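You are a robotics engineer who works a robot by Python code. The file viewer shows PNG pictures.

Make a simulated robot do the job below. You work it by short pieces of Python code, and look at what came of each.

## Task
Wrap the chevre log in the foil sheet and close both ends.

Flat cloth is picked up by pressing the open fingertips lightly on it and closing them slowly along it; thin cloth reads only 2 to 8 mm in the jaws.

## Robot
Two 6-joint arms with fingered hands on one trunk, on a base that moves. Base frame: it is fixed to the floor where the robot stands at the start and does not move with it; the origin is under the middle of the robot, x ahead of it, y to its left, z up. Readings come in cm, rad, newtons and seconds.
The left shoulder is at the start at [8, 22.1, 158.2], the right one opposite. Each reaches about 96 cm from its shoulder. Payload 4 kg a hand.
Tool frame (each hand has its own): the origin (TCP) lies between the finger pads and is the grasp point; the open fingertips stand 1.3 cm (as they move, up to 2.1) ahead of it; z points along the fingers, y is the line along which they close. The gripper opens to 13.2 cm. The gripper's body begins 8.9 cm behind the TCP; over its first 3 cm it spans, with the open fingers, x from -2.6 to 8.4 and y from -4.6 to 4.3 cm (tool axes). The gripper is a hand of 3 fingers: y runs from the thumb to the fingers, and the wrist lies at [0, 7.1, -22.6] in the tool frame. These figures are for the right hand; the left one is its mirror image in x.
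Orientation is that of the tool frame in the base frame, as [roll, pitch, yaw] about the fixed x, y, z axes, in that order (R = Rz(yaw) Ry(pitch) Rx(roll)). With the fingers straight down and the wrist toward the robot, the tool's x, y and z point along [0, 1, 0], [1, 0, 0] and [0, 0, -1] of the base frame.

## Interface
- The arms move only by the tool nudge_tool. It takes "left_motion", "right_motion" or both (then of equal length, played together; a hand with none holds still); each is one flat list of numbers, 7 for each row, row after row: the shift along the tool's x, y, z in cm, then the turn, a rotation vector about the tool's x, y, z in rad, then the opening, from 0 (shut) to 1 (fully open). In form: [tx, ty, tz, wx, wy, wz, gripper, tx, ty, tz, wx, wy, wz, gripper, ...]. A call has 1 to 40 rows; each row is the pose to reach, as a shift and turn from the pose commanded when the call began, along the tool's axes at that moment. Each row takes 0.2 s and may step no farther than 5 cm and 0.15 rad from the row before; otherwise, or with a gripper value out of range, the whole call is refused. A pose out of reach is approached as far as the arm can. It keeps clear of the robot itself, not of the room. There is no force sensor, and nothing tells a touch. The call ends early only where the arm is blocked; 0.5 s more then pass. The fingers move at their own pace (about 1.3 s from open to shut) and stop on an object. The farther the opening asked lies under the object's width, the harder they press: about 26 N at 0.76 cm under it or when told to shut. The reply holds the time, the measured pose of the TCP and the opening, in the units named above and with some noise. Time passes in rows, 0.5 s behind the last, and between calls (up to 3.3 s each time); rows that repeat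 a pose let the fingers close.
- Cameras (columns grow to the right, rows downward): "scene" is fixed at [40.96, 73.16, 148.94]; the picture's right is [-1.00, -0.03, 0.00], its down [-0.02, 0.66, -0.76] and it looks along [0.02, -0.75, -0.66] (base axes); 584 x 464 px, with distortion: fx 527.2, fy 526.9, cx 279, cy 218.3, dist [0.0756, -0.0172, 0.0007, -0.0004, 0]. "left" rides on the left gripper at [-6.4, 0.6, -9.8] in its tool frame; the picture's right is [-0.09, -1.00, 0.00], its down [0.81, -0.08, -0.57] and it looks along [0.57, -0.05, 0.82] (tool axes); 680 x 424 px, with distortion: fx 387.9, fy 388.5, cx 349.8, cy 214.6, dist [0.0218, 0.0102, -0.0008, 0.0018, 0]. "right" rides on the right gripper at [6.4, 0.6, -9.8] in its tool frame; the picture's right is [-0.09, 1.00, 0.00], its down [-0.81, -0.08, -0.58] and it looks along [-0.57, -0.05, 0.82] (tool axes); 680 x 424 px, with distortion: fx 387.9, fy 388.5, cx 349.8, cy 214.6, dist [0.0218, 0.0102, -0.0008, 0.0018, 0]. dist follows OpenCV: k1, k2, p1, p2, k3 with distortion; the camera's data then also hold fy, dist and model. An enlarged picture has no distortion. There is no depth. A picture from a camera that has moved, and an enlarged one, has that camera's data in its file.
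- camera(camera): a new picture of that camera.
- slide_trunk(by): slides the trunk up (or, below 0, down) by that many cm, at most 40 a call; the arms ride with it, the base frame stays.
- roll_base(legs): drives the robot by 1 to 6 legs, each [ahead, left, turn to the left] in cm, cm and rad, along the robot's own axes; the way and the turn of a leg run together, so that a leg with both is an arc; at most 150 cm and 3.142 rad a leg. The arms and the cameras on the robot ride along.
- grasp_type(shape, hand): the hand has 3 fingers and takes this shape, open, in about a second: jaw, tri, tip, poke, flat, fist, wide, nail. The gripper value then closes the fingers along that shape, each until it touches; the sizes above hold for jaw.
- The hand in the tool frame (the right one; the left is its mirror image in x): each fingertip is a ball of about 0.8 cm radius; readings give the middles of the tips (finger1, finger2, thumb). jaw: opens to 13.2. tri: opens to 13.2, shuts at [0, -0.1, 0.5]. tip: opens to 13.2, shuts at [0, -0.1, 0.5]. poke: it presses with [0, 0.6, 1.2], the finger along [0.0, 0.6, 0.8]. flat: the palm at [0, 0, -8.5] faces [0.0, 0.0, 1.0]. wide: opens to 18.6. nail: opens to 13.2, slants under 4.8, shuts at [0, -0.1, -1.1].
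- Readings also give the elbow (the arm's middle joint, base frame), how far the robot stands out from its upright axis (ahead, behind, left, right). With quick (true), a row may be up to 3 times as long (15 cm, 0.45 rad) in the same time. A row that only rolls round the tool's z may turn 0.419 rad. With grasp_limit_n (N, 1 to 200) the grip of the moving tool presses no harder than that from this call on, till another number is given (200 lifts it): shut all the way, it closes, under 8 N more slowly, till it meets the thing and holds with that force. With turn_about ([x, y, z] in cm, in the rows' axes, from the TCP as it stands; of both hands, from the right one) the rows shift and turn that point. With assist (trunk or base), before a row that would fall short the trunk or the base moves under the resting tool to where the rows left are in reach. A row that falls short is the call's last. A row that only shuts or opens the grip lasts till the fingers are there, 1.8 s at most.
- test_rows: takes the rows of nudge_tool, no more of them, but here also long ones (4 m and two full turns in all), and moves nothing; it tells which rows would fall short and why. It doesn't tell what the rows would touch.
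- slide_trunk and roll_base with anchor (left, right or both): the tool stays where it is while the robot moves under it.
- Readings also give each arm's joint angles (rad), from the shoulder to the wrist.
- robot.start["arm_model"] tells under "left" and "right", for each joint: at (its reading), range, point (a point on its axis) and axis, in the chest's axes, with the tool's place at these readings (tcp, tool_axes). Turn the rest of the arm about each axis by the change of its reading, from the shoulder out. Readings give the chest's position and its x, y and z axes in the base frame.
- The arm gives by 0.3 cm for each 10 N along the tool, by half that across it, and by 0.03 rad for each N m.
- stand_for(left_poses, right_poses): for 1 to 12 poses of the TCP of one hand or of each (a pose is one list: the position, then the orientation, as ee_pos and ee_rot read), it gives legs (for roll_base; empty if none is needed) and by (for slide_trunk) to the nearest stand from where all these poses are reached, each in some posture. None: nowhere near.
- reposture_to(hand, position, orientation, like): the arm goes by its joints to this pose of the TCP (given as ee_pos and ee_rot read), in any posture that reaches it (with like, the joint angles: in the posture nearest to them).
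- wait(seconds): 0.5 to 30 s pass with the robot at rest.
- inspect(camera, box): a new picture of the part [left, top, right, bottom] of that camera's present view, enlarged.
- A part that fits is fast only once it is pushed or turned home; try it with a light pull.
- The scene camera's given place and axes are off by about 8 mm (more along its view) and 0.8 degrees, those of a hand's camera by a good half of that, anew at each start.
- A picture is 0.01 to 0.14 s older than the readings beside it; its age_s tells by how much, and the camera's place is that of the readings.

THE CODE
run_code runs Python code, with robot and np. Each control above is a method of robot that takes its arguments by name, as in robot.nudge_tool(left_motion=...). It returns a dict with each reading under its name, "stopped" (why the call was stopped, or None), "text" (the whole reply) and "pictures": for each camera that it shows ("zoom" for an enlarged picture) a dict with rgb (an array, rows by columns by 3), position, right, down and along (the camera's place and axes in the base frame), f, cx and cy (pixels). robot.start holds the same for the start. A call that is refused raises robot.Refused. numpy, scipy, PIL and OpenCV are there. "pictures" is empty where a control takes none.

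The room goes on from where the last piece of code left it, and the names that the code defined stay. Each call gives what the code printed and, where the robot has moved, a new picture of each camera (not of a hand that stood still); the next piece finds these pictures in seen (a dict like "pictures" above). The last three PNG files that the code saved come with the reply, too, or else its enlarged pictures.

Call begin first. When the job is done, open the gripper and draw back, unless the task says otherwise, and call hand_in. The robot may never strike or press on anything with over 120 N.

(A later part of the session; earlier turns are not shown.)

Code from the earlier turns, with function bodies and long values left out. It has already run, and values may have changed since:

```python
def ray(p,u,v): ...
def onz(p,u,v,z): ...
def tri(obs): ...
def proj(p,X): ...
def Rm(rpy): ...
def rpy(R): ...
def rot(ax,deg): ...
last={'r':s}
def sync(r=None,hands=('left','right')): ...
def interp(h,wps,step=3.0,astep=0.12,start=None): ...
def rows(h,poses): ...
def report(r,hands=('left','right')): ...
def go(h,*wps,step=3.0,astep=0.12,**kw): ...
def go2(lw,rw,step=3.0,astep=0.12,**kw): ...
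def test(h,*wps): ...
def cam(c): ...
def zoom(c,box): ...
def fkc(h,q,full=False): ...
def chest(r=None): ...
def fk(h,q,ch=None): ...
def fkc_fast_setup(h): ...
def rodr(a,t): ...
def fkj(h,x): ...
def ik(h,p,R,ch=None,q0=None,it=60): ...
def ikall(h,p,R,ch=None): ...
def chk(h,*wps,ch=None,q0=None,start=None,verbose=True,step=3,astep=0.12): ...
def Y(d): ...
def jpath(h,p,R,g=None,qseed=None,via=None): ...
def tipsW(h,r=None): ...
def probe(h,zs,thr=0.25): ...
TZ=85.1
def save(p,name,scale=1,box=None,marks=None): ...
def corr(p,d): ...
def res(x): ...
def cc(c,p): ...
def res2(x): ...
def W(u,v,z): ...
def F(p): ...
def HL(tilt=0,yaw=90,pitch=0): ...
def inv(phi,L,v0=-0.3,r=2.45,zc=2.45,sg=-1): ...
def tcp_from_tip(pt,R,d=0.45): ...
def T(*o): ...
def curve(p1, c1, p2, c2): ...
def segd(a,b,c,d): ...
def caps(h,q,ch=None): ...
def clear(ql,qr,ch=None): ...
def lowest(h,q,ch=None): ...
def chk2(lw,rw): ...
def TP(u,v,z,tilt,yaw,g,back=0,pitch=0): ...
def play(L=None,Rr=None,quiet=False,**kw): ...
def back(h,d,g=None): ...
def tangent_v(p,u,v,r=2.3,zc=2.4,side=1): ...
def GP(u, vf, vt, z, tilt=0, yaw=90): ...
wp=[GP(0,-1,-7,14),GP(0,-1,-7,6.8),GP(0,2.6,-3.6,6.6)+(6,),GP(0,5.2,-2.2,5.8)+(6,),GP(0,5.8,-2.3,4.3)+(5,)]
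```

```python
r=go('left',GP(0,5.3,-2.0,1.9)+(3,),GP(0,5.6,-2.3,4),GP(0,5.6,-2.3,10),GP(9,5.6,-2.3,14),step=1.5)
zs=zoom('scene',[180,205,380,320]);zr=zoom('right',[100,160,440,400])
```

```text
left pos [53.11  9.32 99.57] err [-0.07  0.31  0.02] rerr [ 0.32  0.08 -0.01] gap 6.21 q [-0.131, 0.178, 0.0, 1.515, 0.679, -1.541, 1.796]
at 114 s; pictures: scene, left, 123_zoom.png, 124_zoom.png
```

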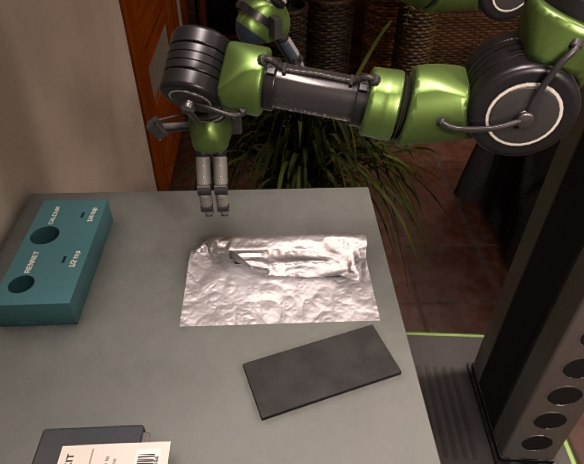

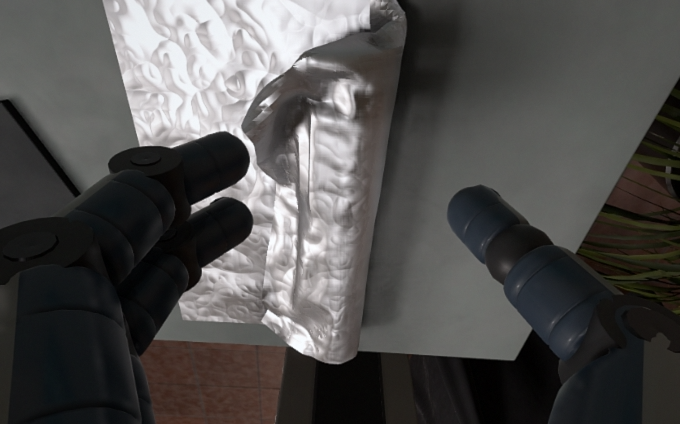

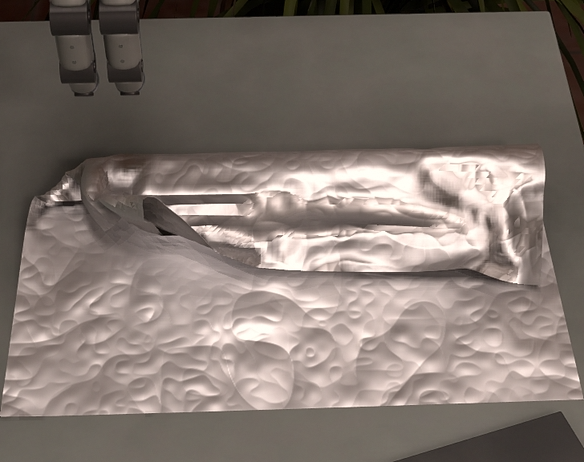

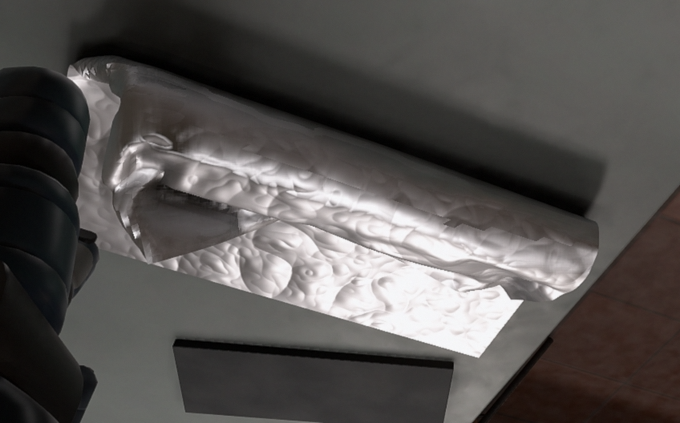

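```python
Lc=cc('left',seen['left']);Zs=cc('scene',zs);Zr=cc('right',zr)
print(T((Zs,146,197),(Zr,150,263),(Lc,241,128)))
wp=[GP(6.5,0,-6,12),GP(6.5,0,-6,6.6),GP(6.5,2.8,-3.6,6.4)+(5,),GP(6.5,5.2,-2.2,5.6)+(6,),GP(6.5,5.9,-2.3,4.2)+(5,),GP(6.5,5.7,-2.3,2.9)+(4,),GP(6.5,5.4,-2.1,1.9)+(4,)]
r=go('left',*wp,step=2)
r=go('left',(None,None,0.2,6),(None,None,0.2,3))
print(F(tipsW('left')))
zs=zoom('scene',[180,205,380,320])
```

```text
(array([7.61, 7.04, 6.72]), [0.16, 0.1, 0.2])
left pos [50.58  9.01 87.49] err [-0.1   0.16  0.04] rerr [ 0.32 -0.04 -0.01] gap 5.76 q [-0.145, 0.166, 0.0, 1.175, 0.716, -1.258, 1.58]
left pos [50.58  9.01 87.49] err [-0.1   0.16  0.04] rerr [ 0.32 -0.04  0.1 ] gap 4.66 q [-0.145, 0.166, 0.0, 1.175, 0.716, -1.258, 1.58]
[[ 7.65  5.01  1.87]
 [ 5.2   5.02  1.88]
 [ 6.44 -1.41  1.95]]
at 124 s; pictures: scene, left, 128_zoom.png
```

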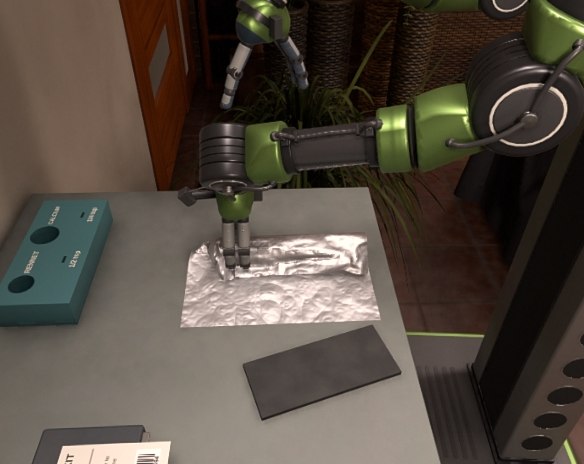

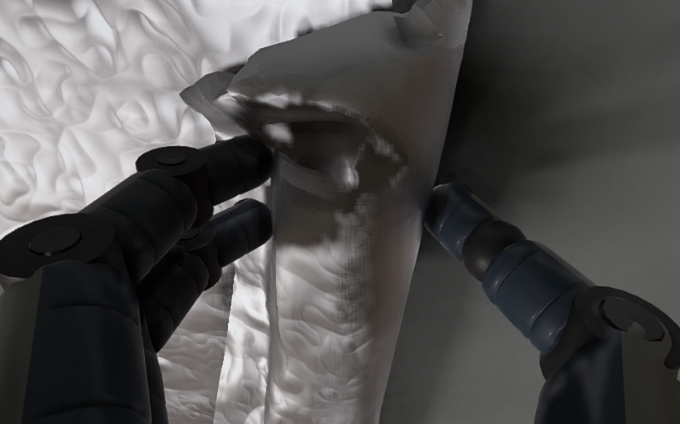

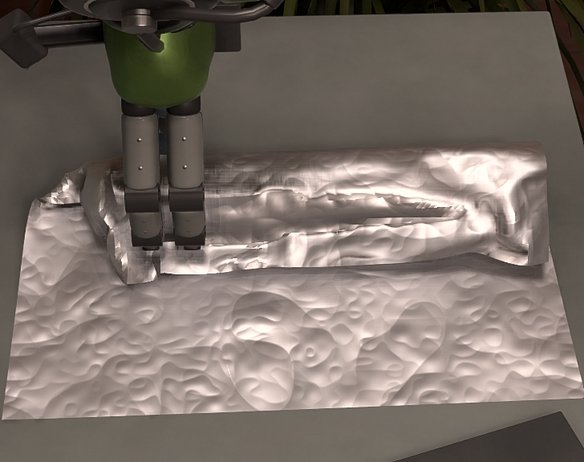

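```python
r=go('left',GP(6.5,5.3,-2.0,1.95)+(3,),GP(6.5,5.4,-2.3,4),GP(6.5,5.4,-2.3,9),step=1.5,quiet=True)
wp=[GP(-6,3.5,-3.5,9),GP(-6,3.5,-3.5,6.3),GP(-6,5.0,-2.4,5.2)+(4,),GP(-6,5.6,-2.3,4.0)+(4,),GP(-6,5.6,-2.3,2.9)+(4,),GP(-6,5.3,-2.1,1.7)+(4,)]
r=go('left',*wp,step=2)
r=go('left',(None,None,0.2,6),(None,None,0.2,3))
print(F(tipsW('left')))
r=go('left',GP(-6,5.3,-2.0,1.8)+(3,),GP(-6,5.4,-2.3,4),GP(-6,5.4,-2.3,9),GP(-3,5.4,-5,13),step=1.5,quiet=True)
zs=zoom('scene',[180,205,380,320]);zr=zoom('right',[100,160,440,400])
```

```text
left pos [37.92  8.2  87.28] err [-0.29  0.18  0.03] rerr [ 0.32  0.08 -0.07] gap 5.73 q [-0.234, -0.169, 0.0, 1.536, 0.707, -1.223, 1.667]
left pos [37.93  8.22 87.24] err [-0.28  0.2  -0.01] rerr [0.21 0.01 0.1 ] gap 4.78 q [-0.234, -0.169, 0.0, 1.536, 0.707, -1.223, 1.667]
[[-5.06  5.06  1.69]
 [-7.46  5.03  1.68]
 [-6.35 -1.32  1.82]]
at 139 s; pictures: scene, left, 134_zoom.png, 135_zoom.png
```

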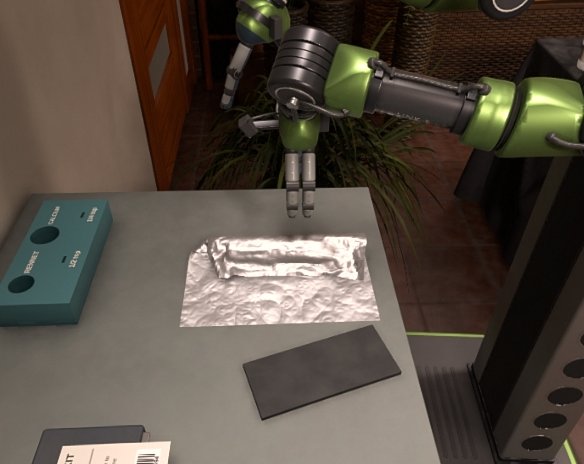

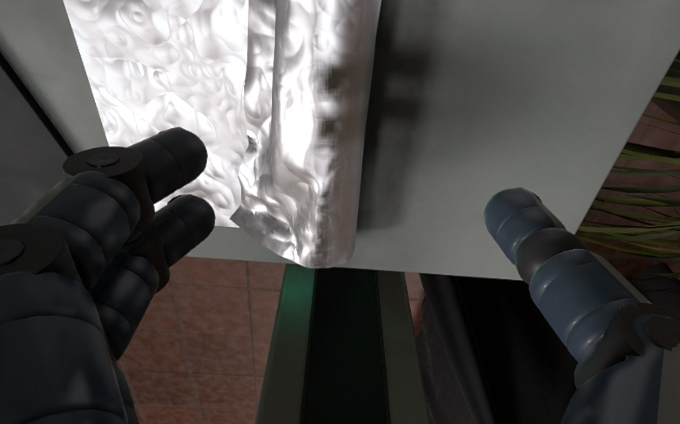

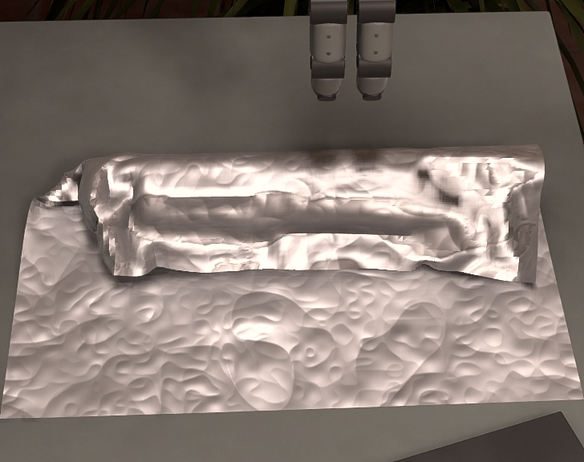

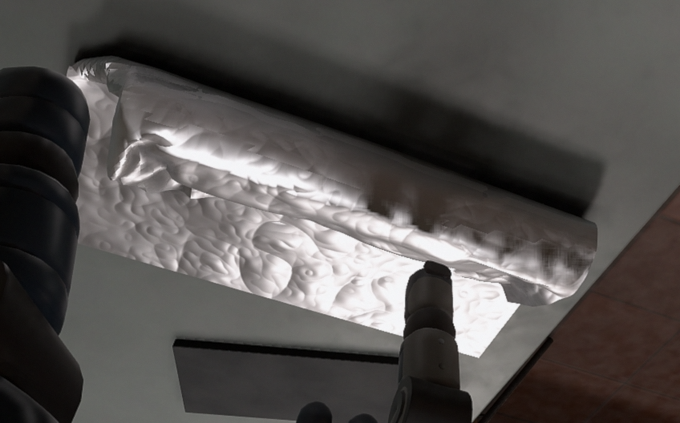

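```python
def AX(u,v0,tilt,gap,up=0.55,dv=0,dz=0,yaw=90,zc=2.5):
    R=HL(tilt,yaw);return (W(u,v0+dv,zc+dz)-R[:,2]*(up+0.45),R,gap/13.2)
sync()
rw=[([58,-14,106],Y(-125),1.0),([64,-4,104],rot('y',5)@Y(-105),1.0)]
chk('right',*rw);go('right',*rw)
v0=1.8
pre=[AX(0,v0,20,7.5,up=6),AX(0,v0,35,6.8,up=3,dz=0.5),AX(0,v0,35,6.0,dv=-0.3,dz=0.45)]
st=[AX(0,v0,t,0) for t in (25,15,5,-5,-15,-25,-35)]
ql,w=chk('left',*pre);print(clear(ql,last['r']['right_joint angles']))
ql,w=chk('left',*pre,*st);print(clear(ql,last['r']['right_joint angles']),lowest('left',ql))
r=go('left',*pre,step=1.5)
print(F(tipsW('left')))
```

```text
right worst err 0.00 min margin 0.40 q end [-0.2   0.56  0.    1.06  0.64 -1.39  2.02] 
right pos [ 64.05  -4.38 103.94] err [ 0.05 -0.38 -0.06] rerr [-0.03  0.11  0.05] gap 13.17 q [-0.192, 0.538, 0.0, 1.11, 0.641, -1.415, 2.028]
left worst err 0.00 min margin 0.55 q end [-0.53  0.17  0.    1.21  0.08 -1.32  2.14] 
(6.9, 'cam', 'hand')
left worst err 0.00 min margin 0.46 q end [ 0.16  0.07  0.    1.05  1.29 -1.55  1.11] 
(18.6, 'cam', 'hand') (7.2, 'wr')
left pos [44.41  7.67 88.84] err [ 0.17 -0.05 -0.03] rerr [-0.26  0.27  0.33] gap 5.98 q [-0.529, 0.155, 0.0, 1.225, 0.08, -1.332, 2.149]
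[[ 1.31  4.28  5.5 ]
 [-1.07  4.28  5.46]
 [ 0.17 -2.15  1.15]]
at 144 s; pictures: scene, right, left
```

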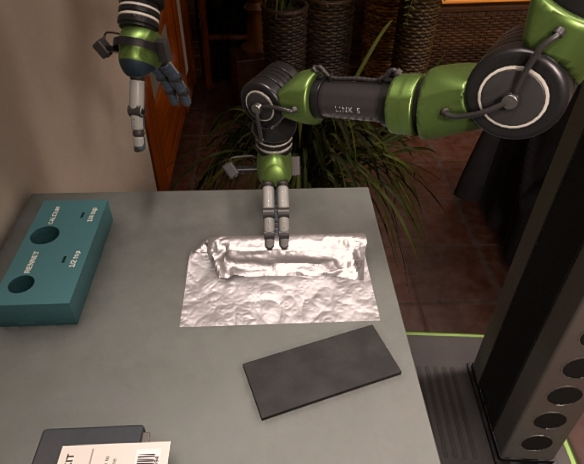

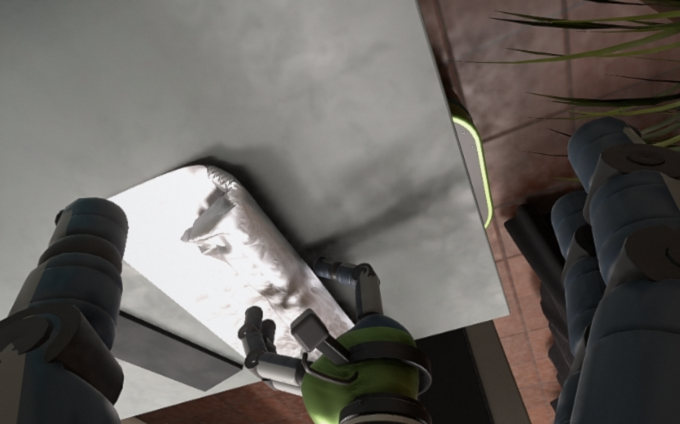

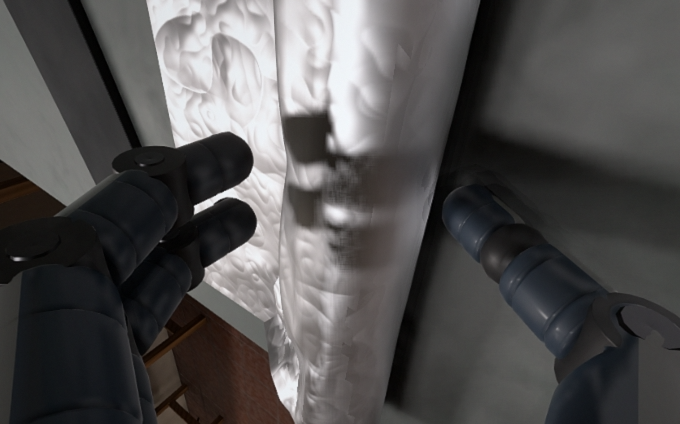

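```python
r=go('left',AX(0,v0,35,4.8)+(4,),(None,None,0.2,4),grasp_limit_n=5)
print(F(tipsW('left')))
st=[AX(0,v0,t,2.6,dz=0.05) for t in (25,15,5,-5,-15,-25,-35)]
r=go('left',*st,astep=0.06)
print(F(tipsW('left')))
zr=zoom('right',[100,130,440,400])
```

```text
left pos [44.25  7.95 88.45] err [ 0.03 -0.07  0.03] rerr [-0.26  0.27  0.22] gap 4.19 q [-0.525, 0.155, 0.0, 1.213, 0.08, -1.318, 2.142]
[[ 1.22  3.84  4.53]
 [-1.18  3.87  4.59]
 [ 0.02 -1.01  1.35]]
left pos [44.29  9.15 88.65] err [ 0.14 -0.02  0.18] rerr [-0.05  0.05  0.1 ] gap 3.92 q [0.162, 0.054, 0.0, 1.084, 1.293, -1.546, 1.127]
[[ 1.33  4.35  1.55]
 [-1.09  4.23  1.56]
 [ 0.14 -0.19  4.84]]
at 151 s; pictures: scene, left, 142_zoom.png
```

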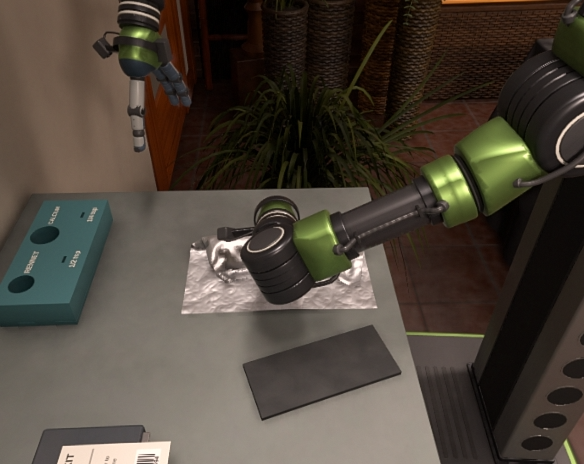

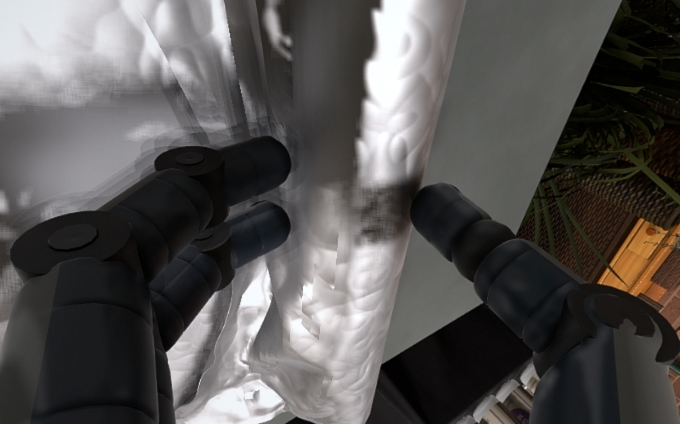

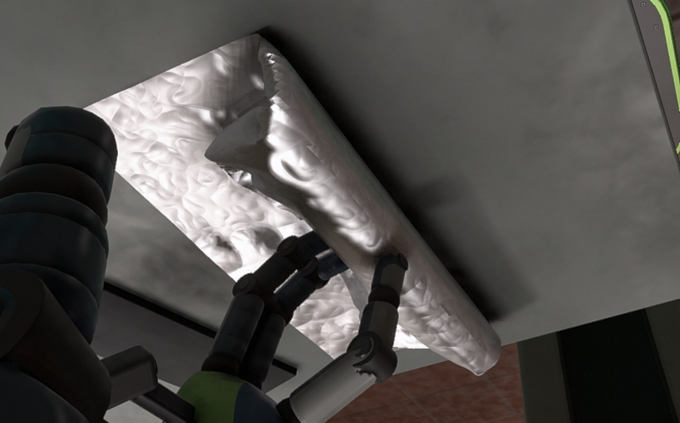

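```python
r=go('left',AX(0,v0,-35,5.4,dv=0.4,dz=0.5)+(4,),AX(0,v0,-35,6.2,up=3,dz=0.6),AX(0,v0,-15,7,up=7),step=1)
r=go('left',AX(4,v0,10,8,up=12))
zs=zoom('scene',[180,205,380,320]);zr=zoom('right',[100,130,440,400])
```

```text
left pos [44.12 10.6  94.83] err [0.05 0.08 0.03] rerr [-0.12  0.22  0.04] gap 6.8 q [0.033, -0.066, 0.0, 1.583, 0.965, -1.513, 1.543]
left pos [48.44  6.54 99.71] err [ 0.13 -0.15 -0.15] rerr [-0.06  0.11 -0.01] gap 7.85 q [-0.3, 0.096, 0.0, 1.644, 0.487, -1.541, 1.969]
at 155 s; pictures: scene, left, 146_zoom.png, 147_zoom.png
```

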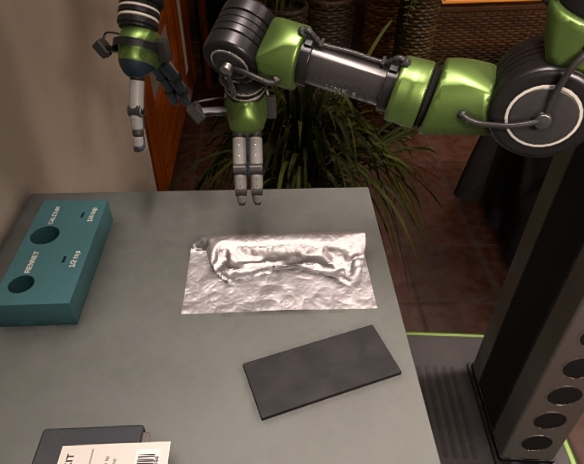

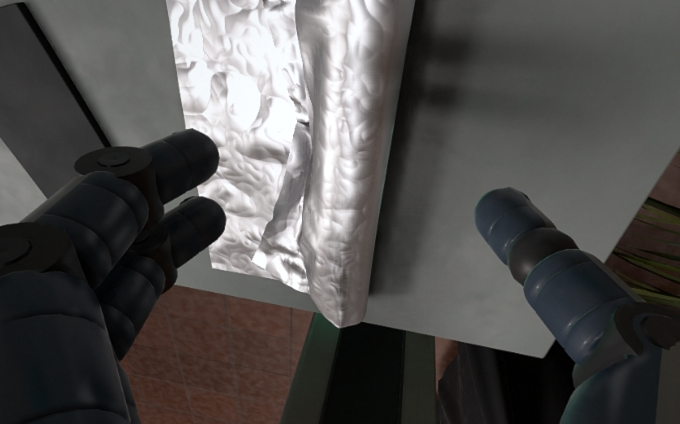

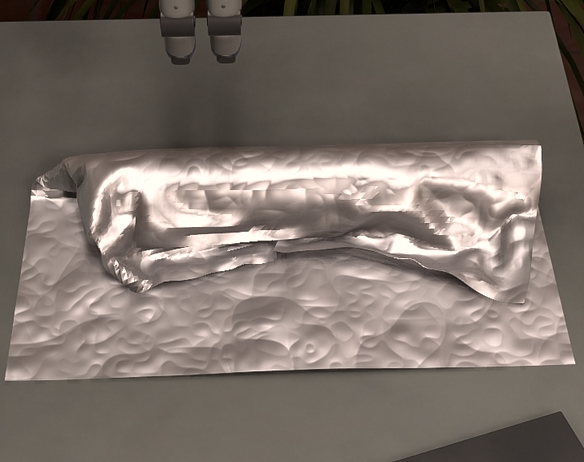

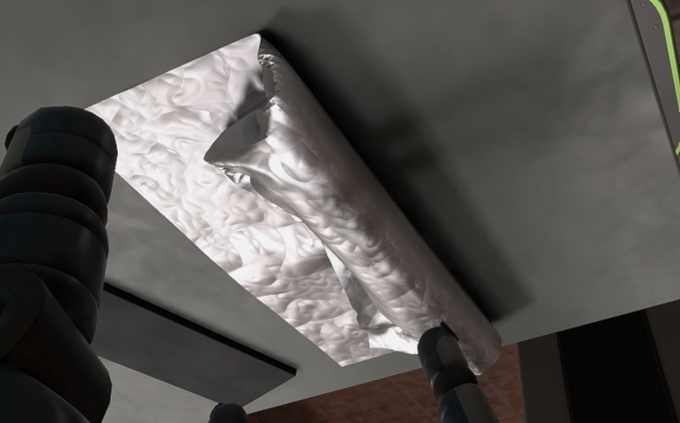

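```python
def stroke(v0,u=0,t0=29,t1=-29,up=0.3,zc=2.35,adv=0.0,F_=5):
    go('left',AX(u,v0,t0*0.7,7.5,up=6,zc=zc),AX(u,v0,t0,7.0,up=3,dz=0.5,zc=zc),AX(u,v0,t0,6.2,up=up,dv=-0.3,dz=0.45,zc=zc),step=1.5,quiet=True)
    go('left',AX(u,v0,t0,4.9,up=up,zc=zc)+(4,),(None,None,0.2,4),grasp_limit_n=F_,quiet=True)
    print('grip',F(tipsW('left')).round(2).tolist(),last['r']['left_finger_gap'])
    n=6
    go('left',*[AX(u,v0+adv*i/n,t0+(t1-t0)*i/n,2.6,up=up,zc=zc,dz=0.05) for i in range(1,n+1)],astep=0.06,quiet=True)
    print('end',F(tipsW('left')).round(2).tolist(),last['r']['left_finger_gap'])
    v1=v0+adv
    go('left',AX(u,v1,t1,5.6,up=up,zc=zc,dv=0.4,dz=0.45)+(4,),AX(u,v1,t1,6.4,up=3,dz=0.6,zc=zc),AX(u,v1,-12,7,up=7,zc=zc),step=1,quiet=True)
    go('left',AX(u+4,v1,10,8,up=12))
def look():
    global zs,zr
    zs=zoom('scene',[180,205,380,320]);zr=zoom('right',[100,130,440,400])
stroke(1.6,adv=0.8);look()
```

```text
grip [[1.41, 3.95, 3.99], [-1.0, 4.01, 4.11], [0.2, -1.5, 1.19]] 4.48
end [[1.35, 5.17, 1.46], [-1.06, 5.3, 1.46], [0.16, -0.07, 4.61]] 4.53
left pos [48.48  7.16 99.74] err [ 0.2  -0.13 -0.12] rerr [-0.12  0.16  0.1 ] gap 7.94 q [-0.286, 0.096, 0.0, 1.651, 0.49, -1.552, 1.96]
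at 168 s; pictures: scene, left, 154_zoom.png, 155_zoom.png
```

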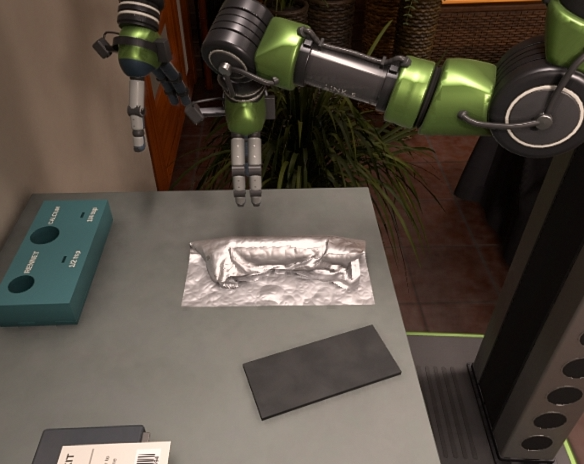

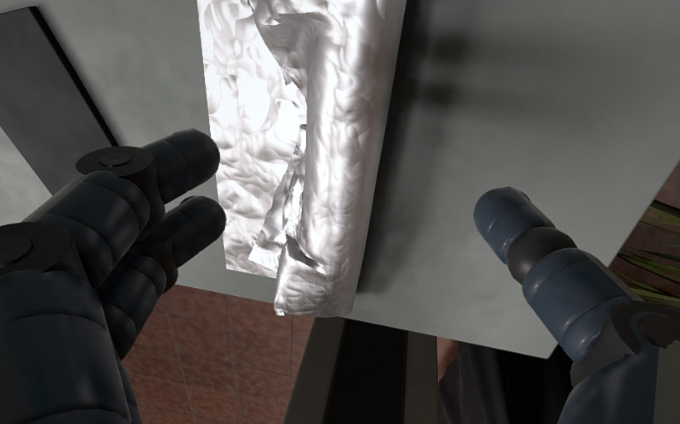

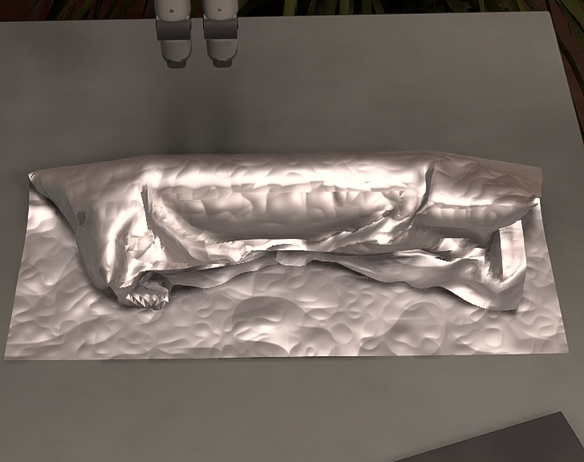

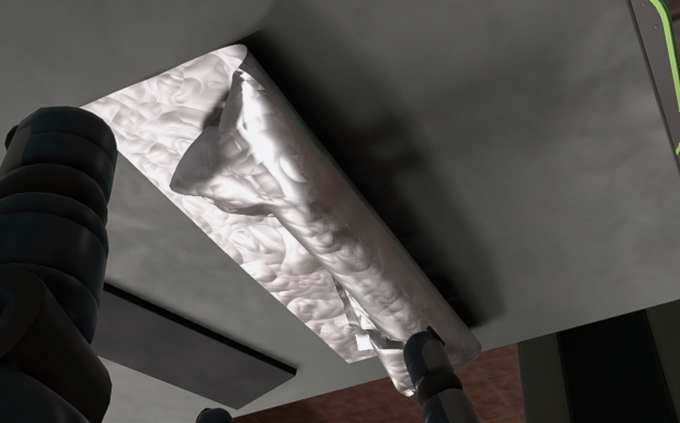

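```python
za=zoom('scene',[180,228,285,312]);zb=zoom('scene',[275,228,380,312]);zl=zoom('left',[190,0,430,330])
```

```text
at 168 s; pictures: 157_zoom.png, 158_zoom.png, 159_zoom.png
```

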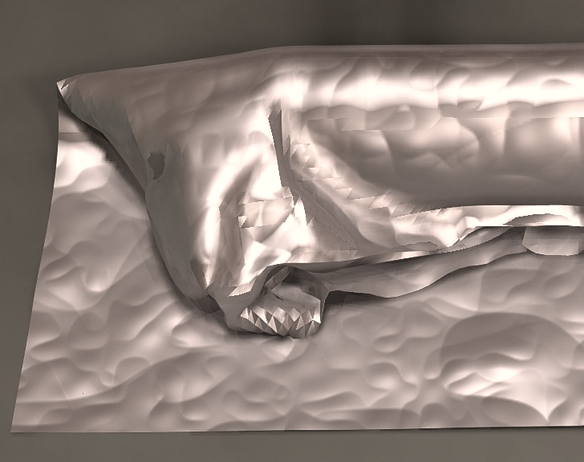

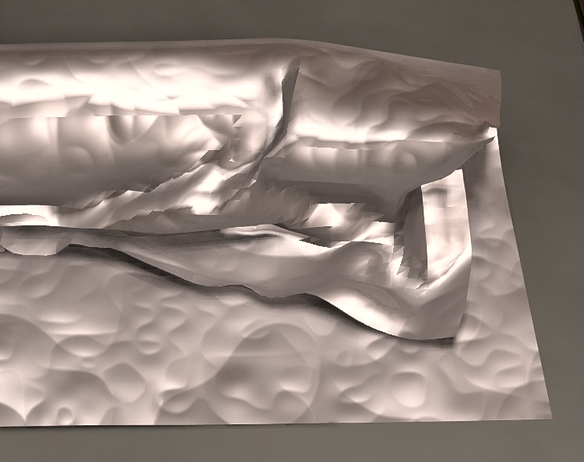

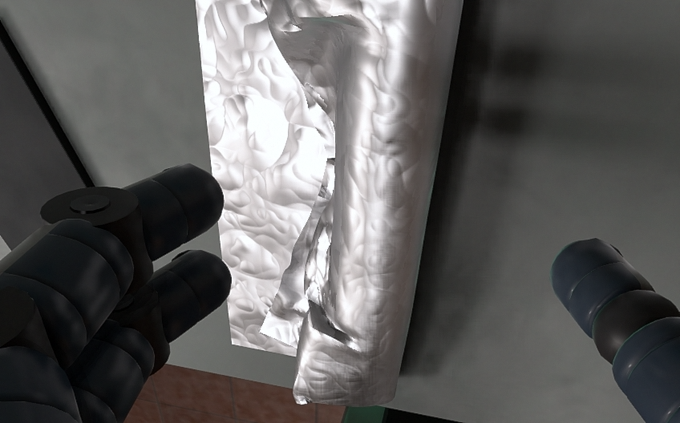

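```python
stroke(2.4,adv=1.2);look()
```

```text
grip [[1.21, 4.86, 4.01], [-1.22, 4.86, 3.98], [0.05, -0.37, 1.28]] 4.19
end [[1.39, 6.36, 1.21], [-1.04, 6.33, 1.2], [0.24, 1.27, 4.19]] 4.19
left pos [48.47  8.1  99.78] err [ 0.27 -0.39 -0.08] rerr [-0.05 -0.   -0.24] gap 8.03 q [-0.262, 0.084, 0.0, 1.665, 0.496, -1.566, 1.936]
at 181 s; pictures: scene, left, 165_zoom.png, 166_zoom.png
```

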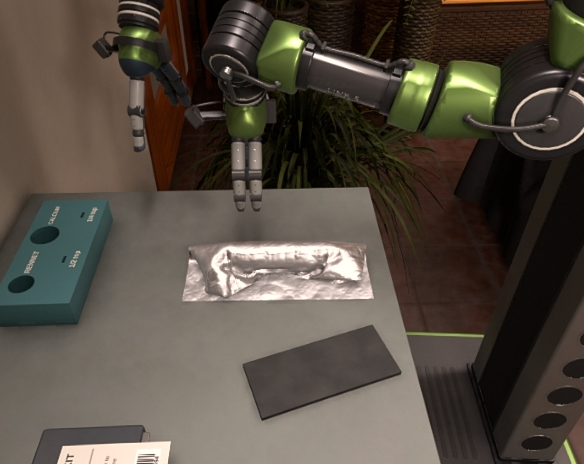

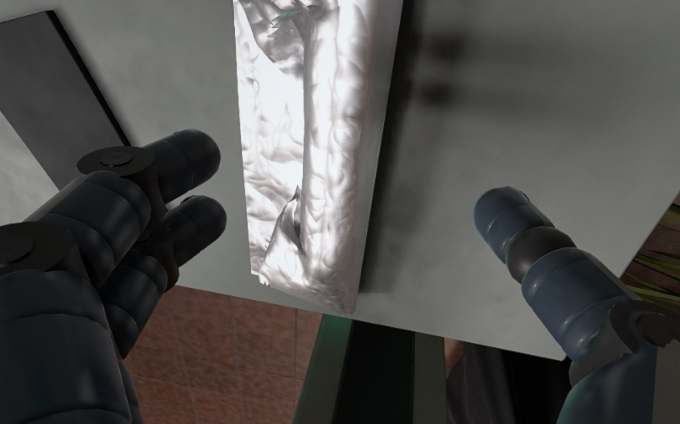

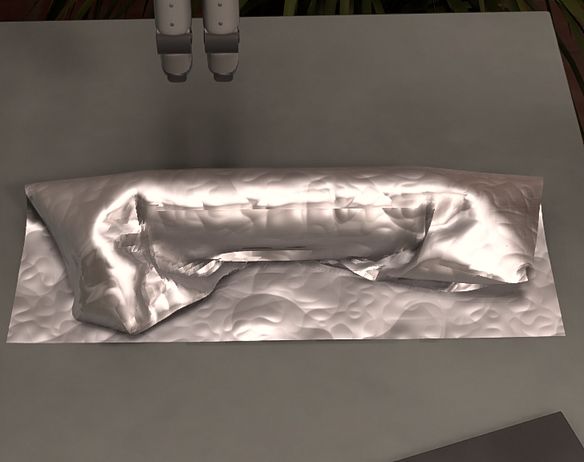

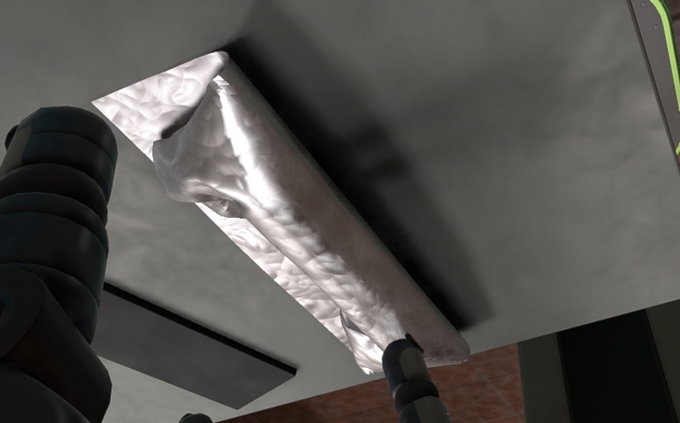

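```python
Lc=cc('left',seen['left']);Zs=cc('scene',zs);Zr=cc('right',zr)
print('sheet corners',F(onz(Zs,7,343,TZ)),F(onz(Zs,566,336,TZ)))
print('ear',T((Zs,76,319),(Zr,153,146)),T((Zs,130,335),(Zr,168,197)),T((Zs,27,185),(Zr,226,55)),T((Zs,543,177),(Lc,350,314)))
print([tangent_v(Zs,*uv,side=-1,r=2.45,zc=2.4) for uv in [(170,168),(280,167),(420,166)]])
r=go('left',GP(10.5,12.3,-0.6,9),step=2)
```

```text
sheet corners [15.23 10.95  0.  ] [-14.88  11.26   0.  ]
ear (array([11.54,  9.64,  0.38]), [0.07, 0.07]) (array([ 8.36, 11.23,  0.9 ]), [0.2, 0.2]) (array([15.17,  0.86,  2.04]), [0.19, 0.19]) (array([-14.77,   1.55,   2.55]), [0.09, 0.09])
[array([6.57, 3.54]), array([0.34, 3.63]), array([-7.58,  3.76])]
left pos [54.44 13.25 94.49] err [ 0.03 -0.05 -0.06] rerr [-0.22  0.22 -0.13] gap 11.39 q [-0.035, 0.22, 0.0, 1.309, 0.702, -1.478, 1.618]
at 183 s; pictures: scene, left
```

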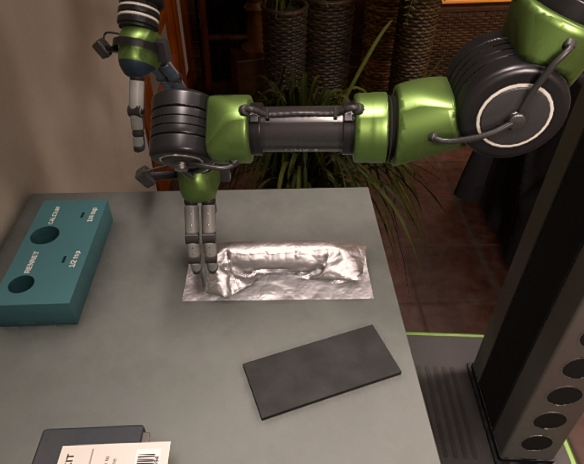

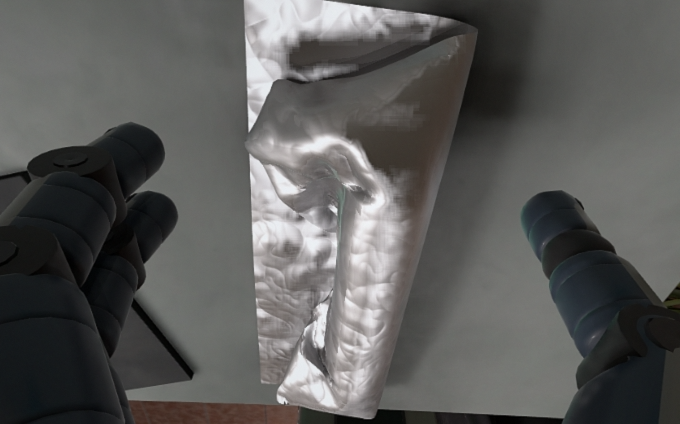

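```python
r=go('left',GP(9.3,12.8,-0.5,5),GP(9.3,12.8,-0.2,1.3),step=1.2,grasp_limit_n=6)
print(F(tipsW('left')))
r=go('left',GP(9.3,9.5,0.1,1.3)+(8,),GP(9.3,7.2,0.2,1.5)+(7,),(None,None,None,2))
print(F(tipsW('left')))
look()
```

```text
left pos [53.41 13.71 86.86] err [0.22 0.04 0.01] rerr [-0.21 -0.01 -0.13] gap 11.47 q [-0.031, 0.25, 0.0, 1.035, 0.731, -1.292, 1.449]
[[10.72 12.8   1.11]
 [ 8.31 12.8   1.11]
 [ 9.56 -0.33  1.34]]
left pos [53.48 10.96 86.93] err [ 0.13 -0.12 -0.12] rerr [-0.2  -0.13 -0.13] gap 5.2 q [-0.087, 0.257, 0.0, 1.031, 0.735, -1.258, 1.492]
[[10.58  6.98  1.29]
 [ 8.22  7.07  1.28]
 [ 9.43  0.08  1.43]]
at 189 s; pictures: scene, left, 172_zoom.png, 173_zoom.png
```

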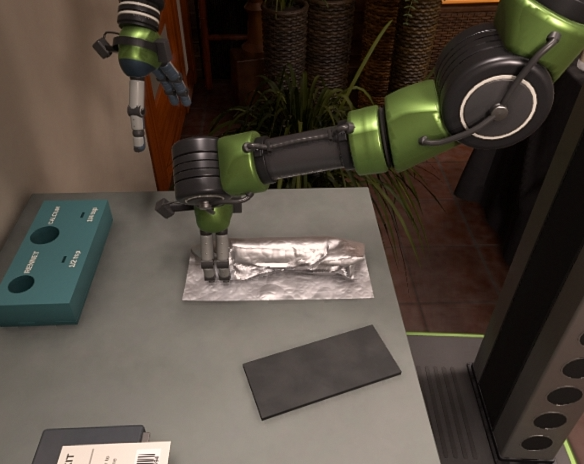

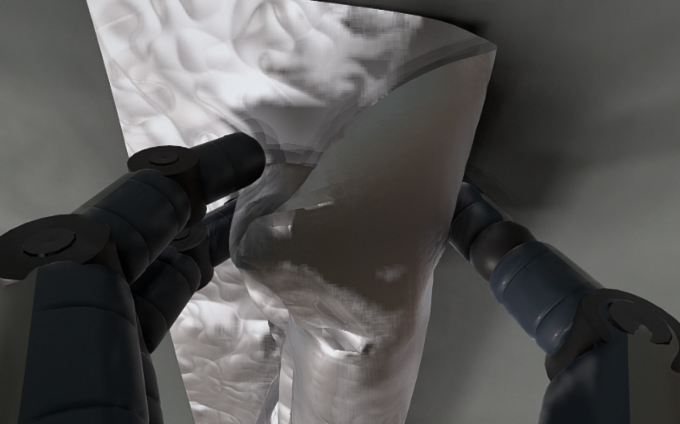

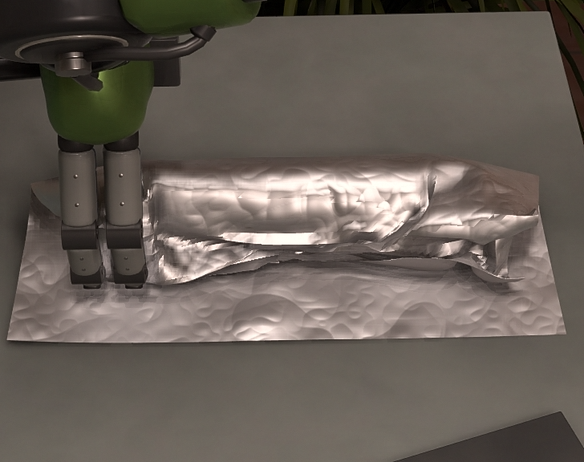

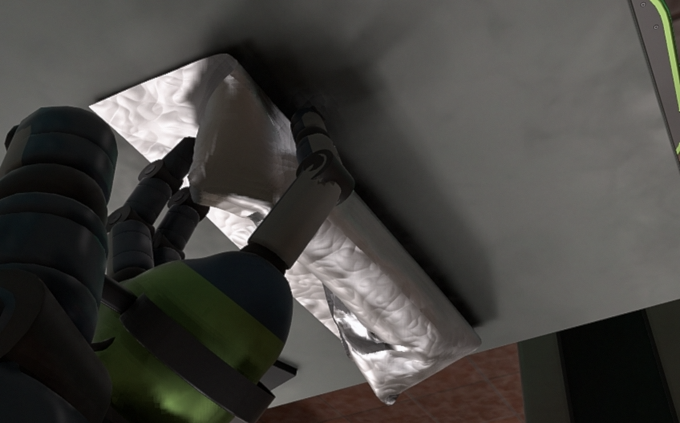

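```python
r=go('left',GP(9.3,8.0,-0.6,1.6)+(3,),GP(9.3,8.4,-0.8,4),GP(9.3,8.4,-0.8,10),step=1.5,quiet=True)
Zs=cc('scene',zoom('scene',[180,205,380,320]))
Lc=cc('left',cam('left'))
```

```text
at 192 s; pictures: scene, left, 176_zoom.png
```

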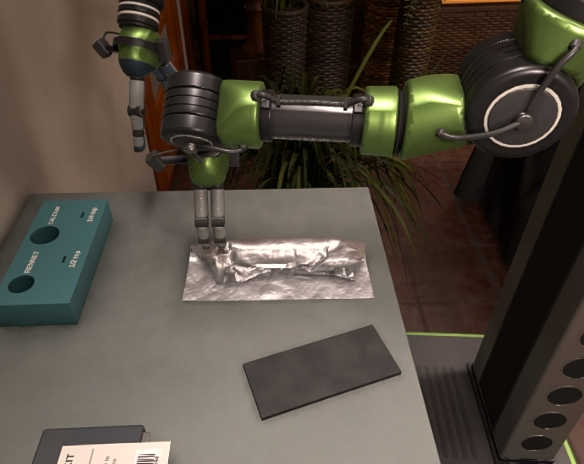

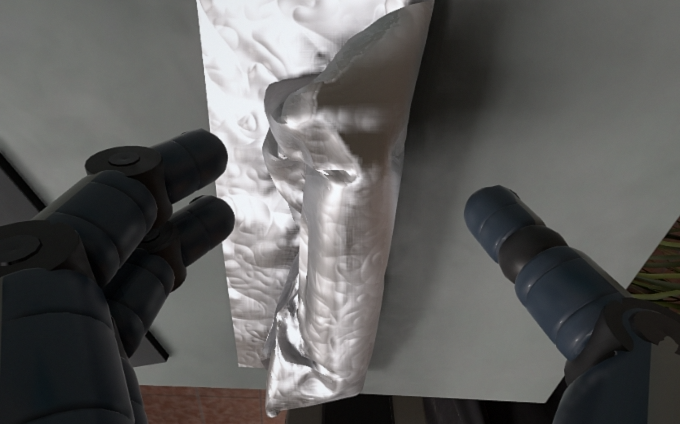

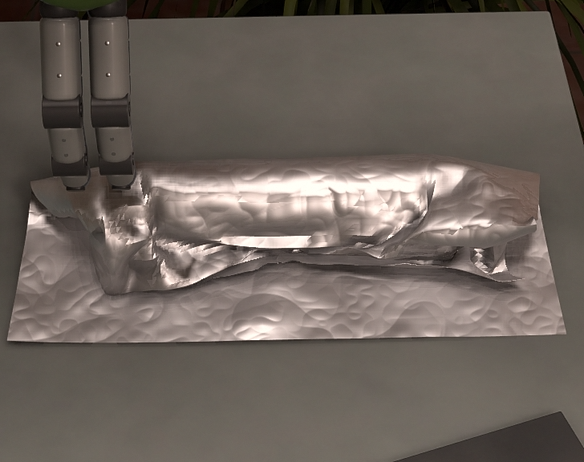

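```python
print([tangent_v(Zs,*uv,side=-1,r=2.45,zc=2.4) for uv in [(170,163),(280,158),(420,156)]])
stroke(2.9,u=6.0,adv=1.5);look()
```

```text
[array([6.58, 3.13]), array([0.33, 2.88]), array([-7.65,  2.93])]
grip [[7.36, 5.59, 4.19], [5.09, 5.53, 4.21], [6.19, 0.0, 1.3]] 4.62
end [[7.2, 7.12, 1.1], [4.83, 7.16, 1.06], [5.97, 1.77, 4.08]] 4.61
left pos [54.22  9.55 99.84] err [ 0.08 -0.11 -0.02] rerr [-0.18  0.1  -0.07] gap 7.88 q [-0.204, 0.232, 0.0, 1.475, 0.506, -1.557, 1.868]
at 204 s; pictures: scene, left, 184_zoom.png, 185_zoom.png
```

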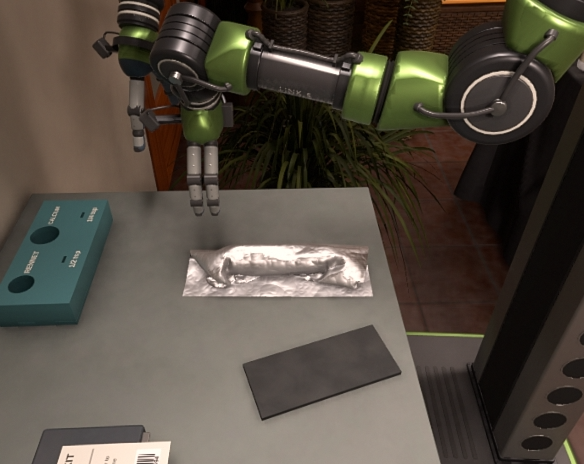

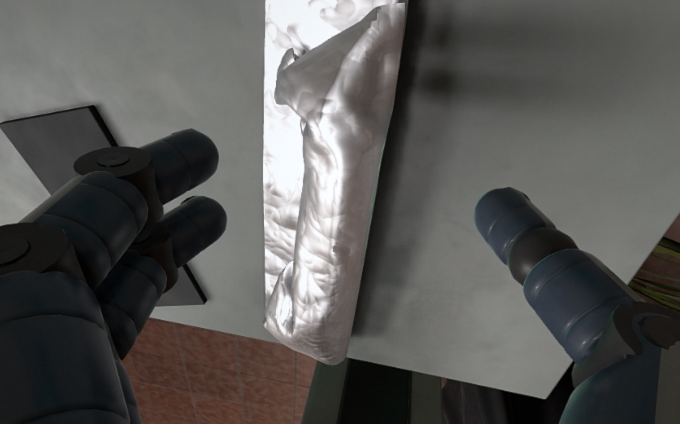

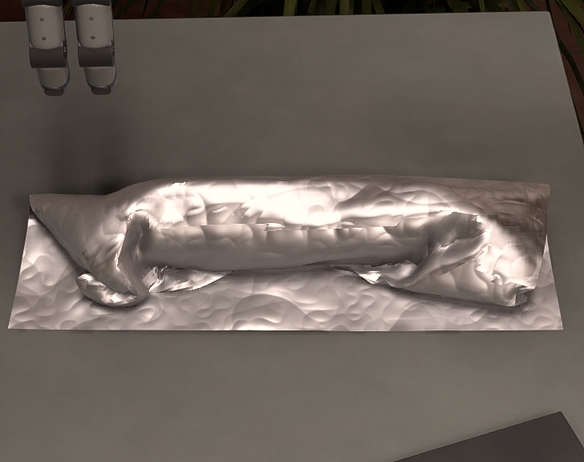

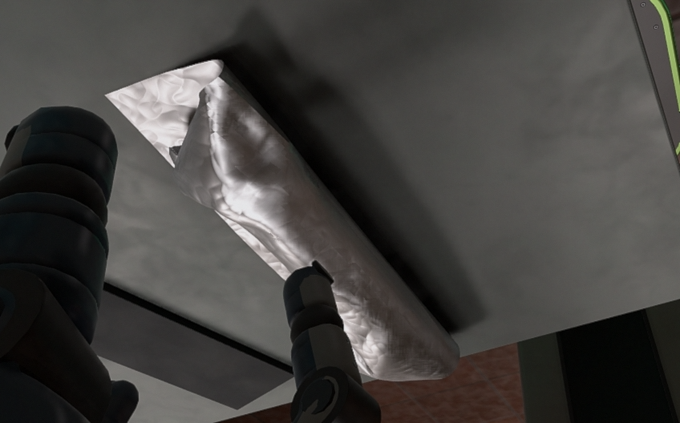

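```python
Zs=cc('scene',zs)
print('sheet corners',F(onz(Zs,8,329,TZ)),F(onz(Zs,563,330,TZ)))
print([tangent_v(Zs,*uv,side=-1,r=2.45,zc=2.4) for uv in [(175,180),(280,177),(420,176)]])
stroke(4.5,u=-5.5,adv=1.0);look()
```

```text
sheet corners [15.29  9.96  0.  ] [-14.78  10.83   0.  ]
[array([6.25, 4.54]), array([0.36, 4.46]), array([-7.51,  4.59])]
grip [[-4.22, 6.98, 3.92], [-6.64, 7.14, 4.12], [-5.48, 1.53, 0.99]] 4.7
end [[-4.32, 8.26, 1.13], [-6.7, 8.38, 1.07], [-5.54, 2.87, 4.21]] 4.65
left pos [42.85  9.85 99.99] err [ 0.26 -0.19  0.13] rerr [-0.06  0.17 -0.01] gap 7.87 q [-0.258, -0.065, 0.0, 1.834, 0.497, -1.585, 1.944]
at 219 s; pictures: scene, left, 192_zoom.png, 193_zoom.png
```

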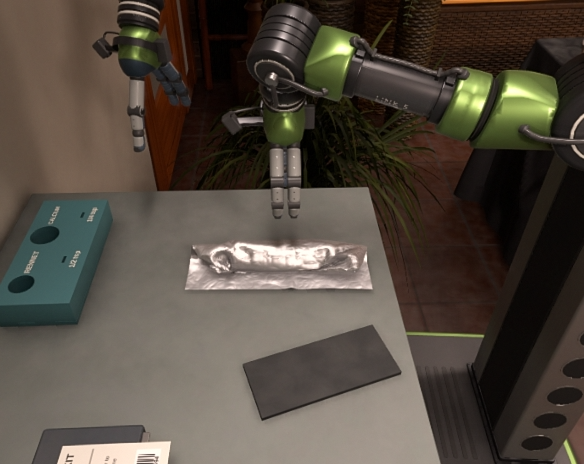

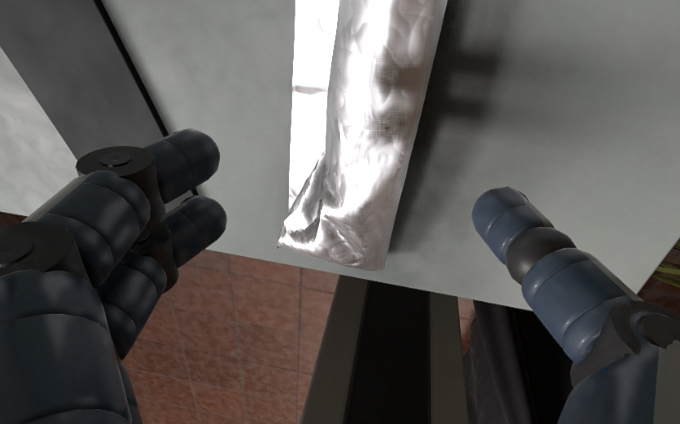

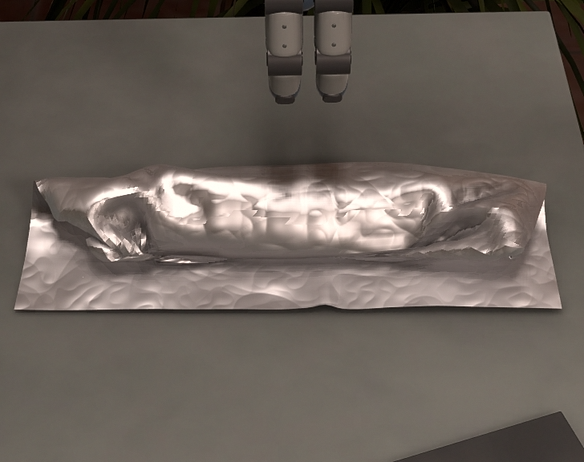

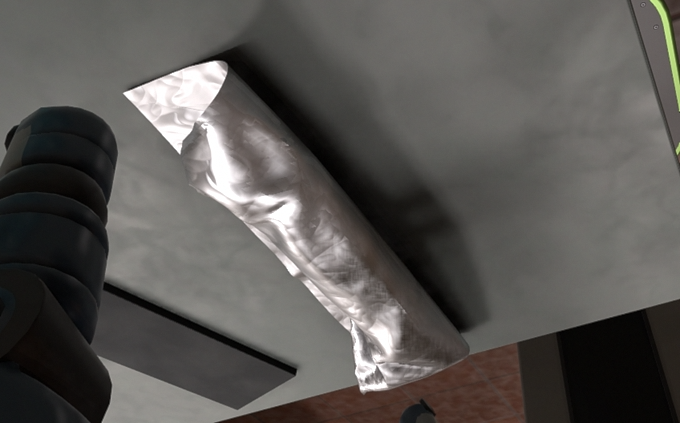

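```python
Zs=cc('scene',zs);Lc=cc('left',seen['left']);Zr=cc('right',zr)
print('sheet corners',F(onz(Zs,15,309,TZ)),F(onz(Zs,561,309,TZ)),T((Zs,15,309),(Zr,123,92)))
print([tangent_v(Zs,*uv,side=-1,r=2.45,zc=2.4) for uv in [(165,165),(280,164),(420,166)]])
print('L back',[tangent_v(Lc,*uv,side=-1,r=2.45,zc=2.4) for uv in [(446,10),(425,100),(400,200)]])
print('L front',[tangent_v(Lc,*uv,side=1,r=2.45,zc=2.4) for uv in [(340,10),(330,100),(326,140)]])
print('R back',[tangent_v(Zr,*uv,side=-1,r=2.45,zc=2.4) for uv in [(290,140),(360,215),(420,282)]])
```

```text
sheet corners [15.08  8.52  0.  ] [-14.91   9.32   0.  ] (array([15.05,  8.63,  0.12]), [0.0, 0.0])
[array([6.86, 3.29]), array([0.34, 3.38]), array([-7.58,  3.76])]
L back [array([3.25, 3.28]), array([-1.25,  3.37]), array([-8.06,  3.62])]
L front [array([2.7 , 3.68]), array([-1.95,  3.89]), array([-4.46,  3.97])]
R back [array([8.91, 3.89]), array([1.86, 3.47]), array([-5.93,  3.16])]
at 219 s; pictures: none, as the robot has not moved
```

```python
def stroke2(v0,u=0,t0=34,t1=-50,up=0.5,zc=2.4,adv=0.0,F_=6):
    def lift(t): return max(0.05,1.15-(zc+up*np.cos(np.radians(t))-3.15*abs(np.sin(np.radians(t)))))
    n=10
    st=[AX(u,v0+adv*i/n,t0+(t1-t0)*i/n,2.6,up=up,zc=zc,dz=lift(t0+(t1-t0)*i/n)) for i in range(1,n+1)]
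    v1=v0+adv;l=lift(t1)
    out=[AX(u,v1,t1,5.6,up=up,zc=zc,dv=0.45,dz=l+0.4)+(8,),AX(u,v1,t1,6.4,up=3,dz=l+0.6,zc=zc),AX(u,v1,-12,7,up=7,zc=zc)]
    pre=[AX(u,v0,t0*0.7,7.5,up=6,zc=zc),AX(u,v0,t0,7.2,up=3,dz=0.6,zc=zc),AX(u,v0,t0,6.4,up=up,dv=-0.3,dz=0.6,zc=zc)]
    q,w=chk('left',*pre,*st,*out)
    if w[0]>0.2: return
    go('left',*pre,step=1.5,quiet=True)
    go('left',AX(u,v0,t0,5.0,up=up,zc=zc,dz=0.05)+(4,),(None,None,0.2,4),grasp_limit_n=F_,quiet=True)
    print('grip',F(tipsW('left')).round(2).tolist(),last['r']['left_finger_gap'])
    go('left',*st,astep=0.06,quiet=True)
    print('end',F(tipsW('left')).round(2).tolist(),last['r']['left_finger_gap'])
    global mid;mid=zoom('right',[100,130,440,400])
    go('left',*out,step=1,quiet=True)
    go('left',AX(u+4,v1,10,8,up=12))
stroke2(3.6,u=0,adv=1.0);look()
```

```text
left worst err 0.02 min margin 0.17 q end [ 0.07 -0.06  0.    1.59  0.91 -1.55  1.53] 
grip [[1.3, 5.87, 4.45], [-1.11, 5.88, 4.58], [0.2, 0.89, 1.26]] 4.46
end [[1.33, 6.59, 1.29], [-0.96, 6.61, 1.12], [0.17, 3.27, 5.52]] 4.14
left pos [ 48.33   9.2  100.05] err [ 0.19 -0.28  0.19] rerr [-0.29  0.15 -0.07] gap 7.95 q [-0.241, 0.077, 0.0, 1.677, 0.503, -1.581, 1.922]
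at 237 s; pictures: scene, left, 198_zoom.png, 201_zoom.png, 202_zoom.png
```

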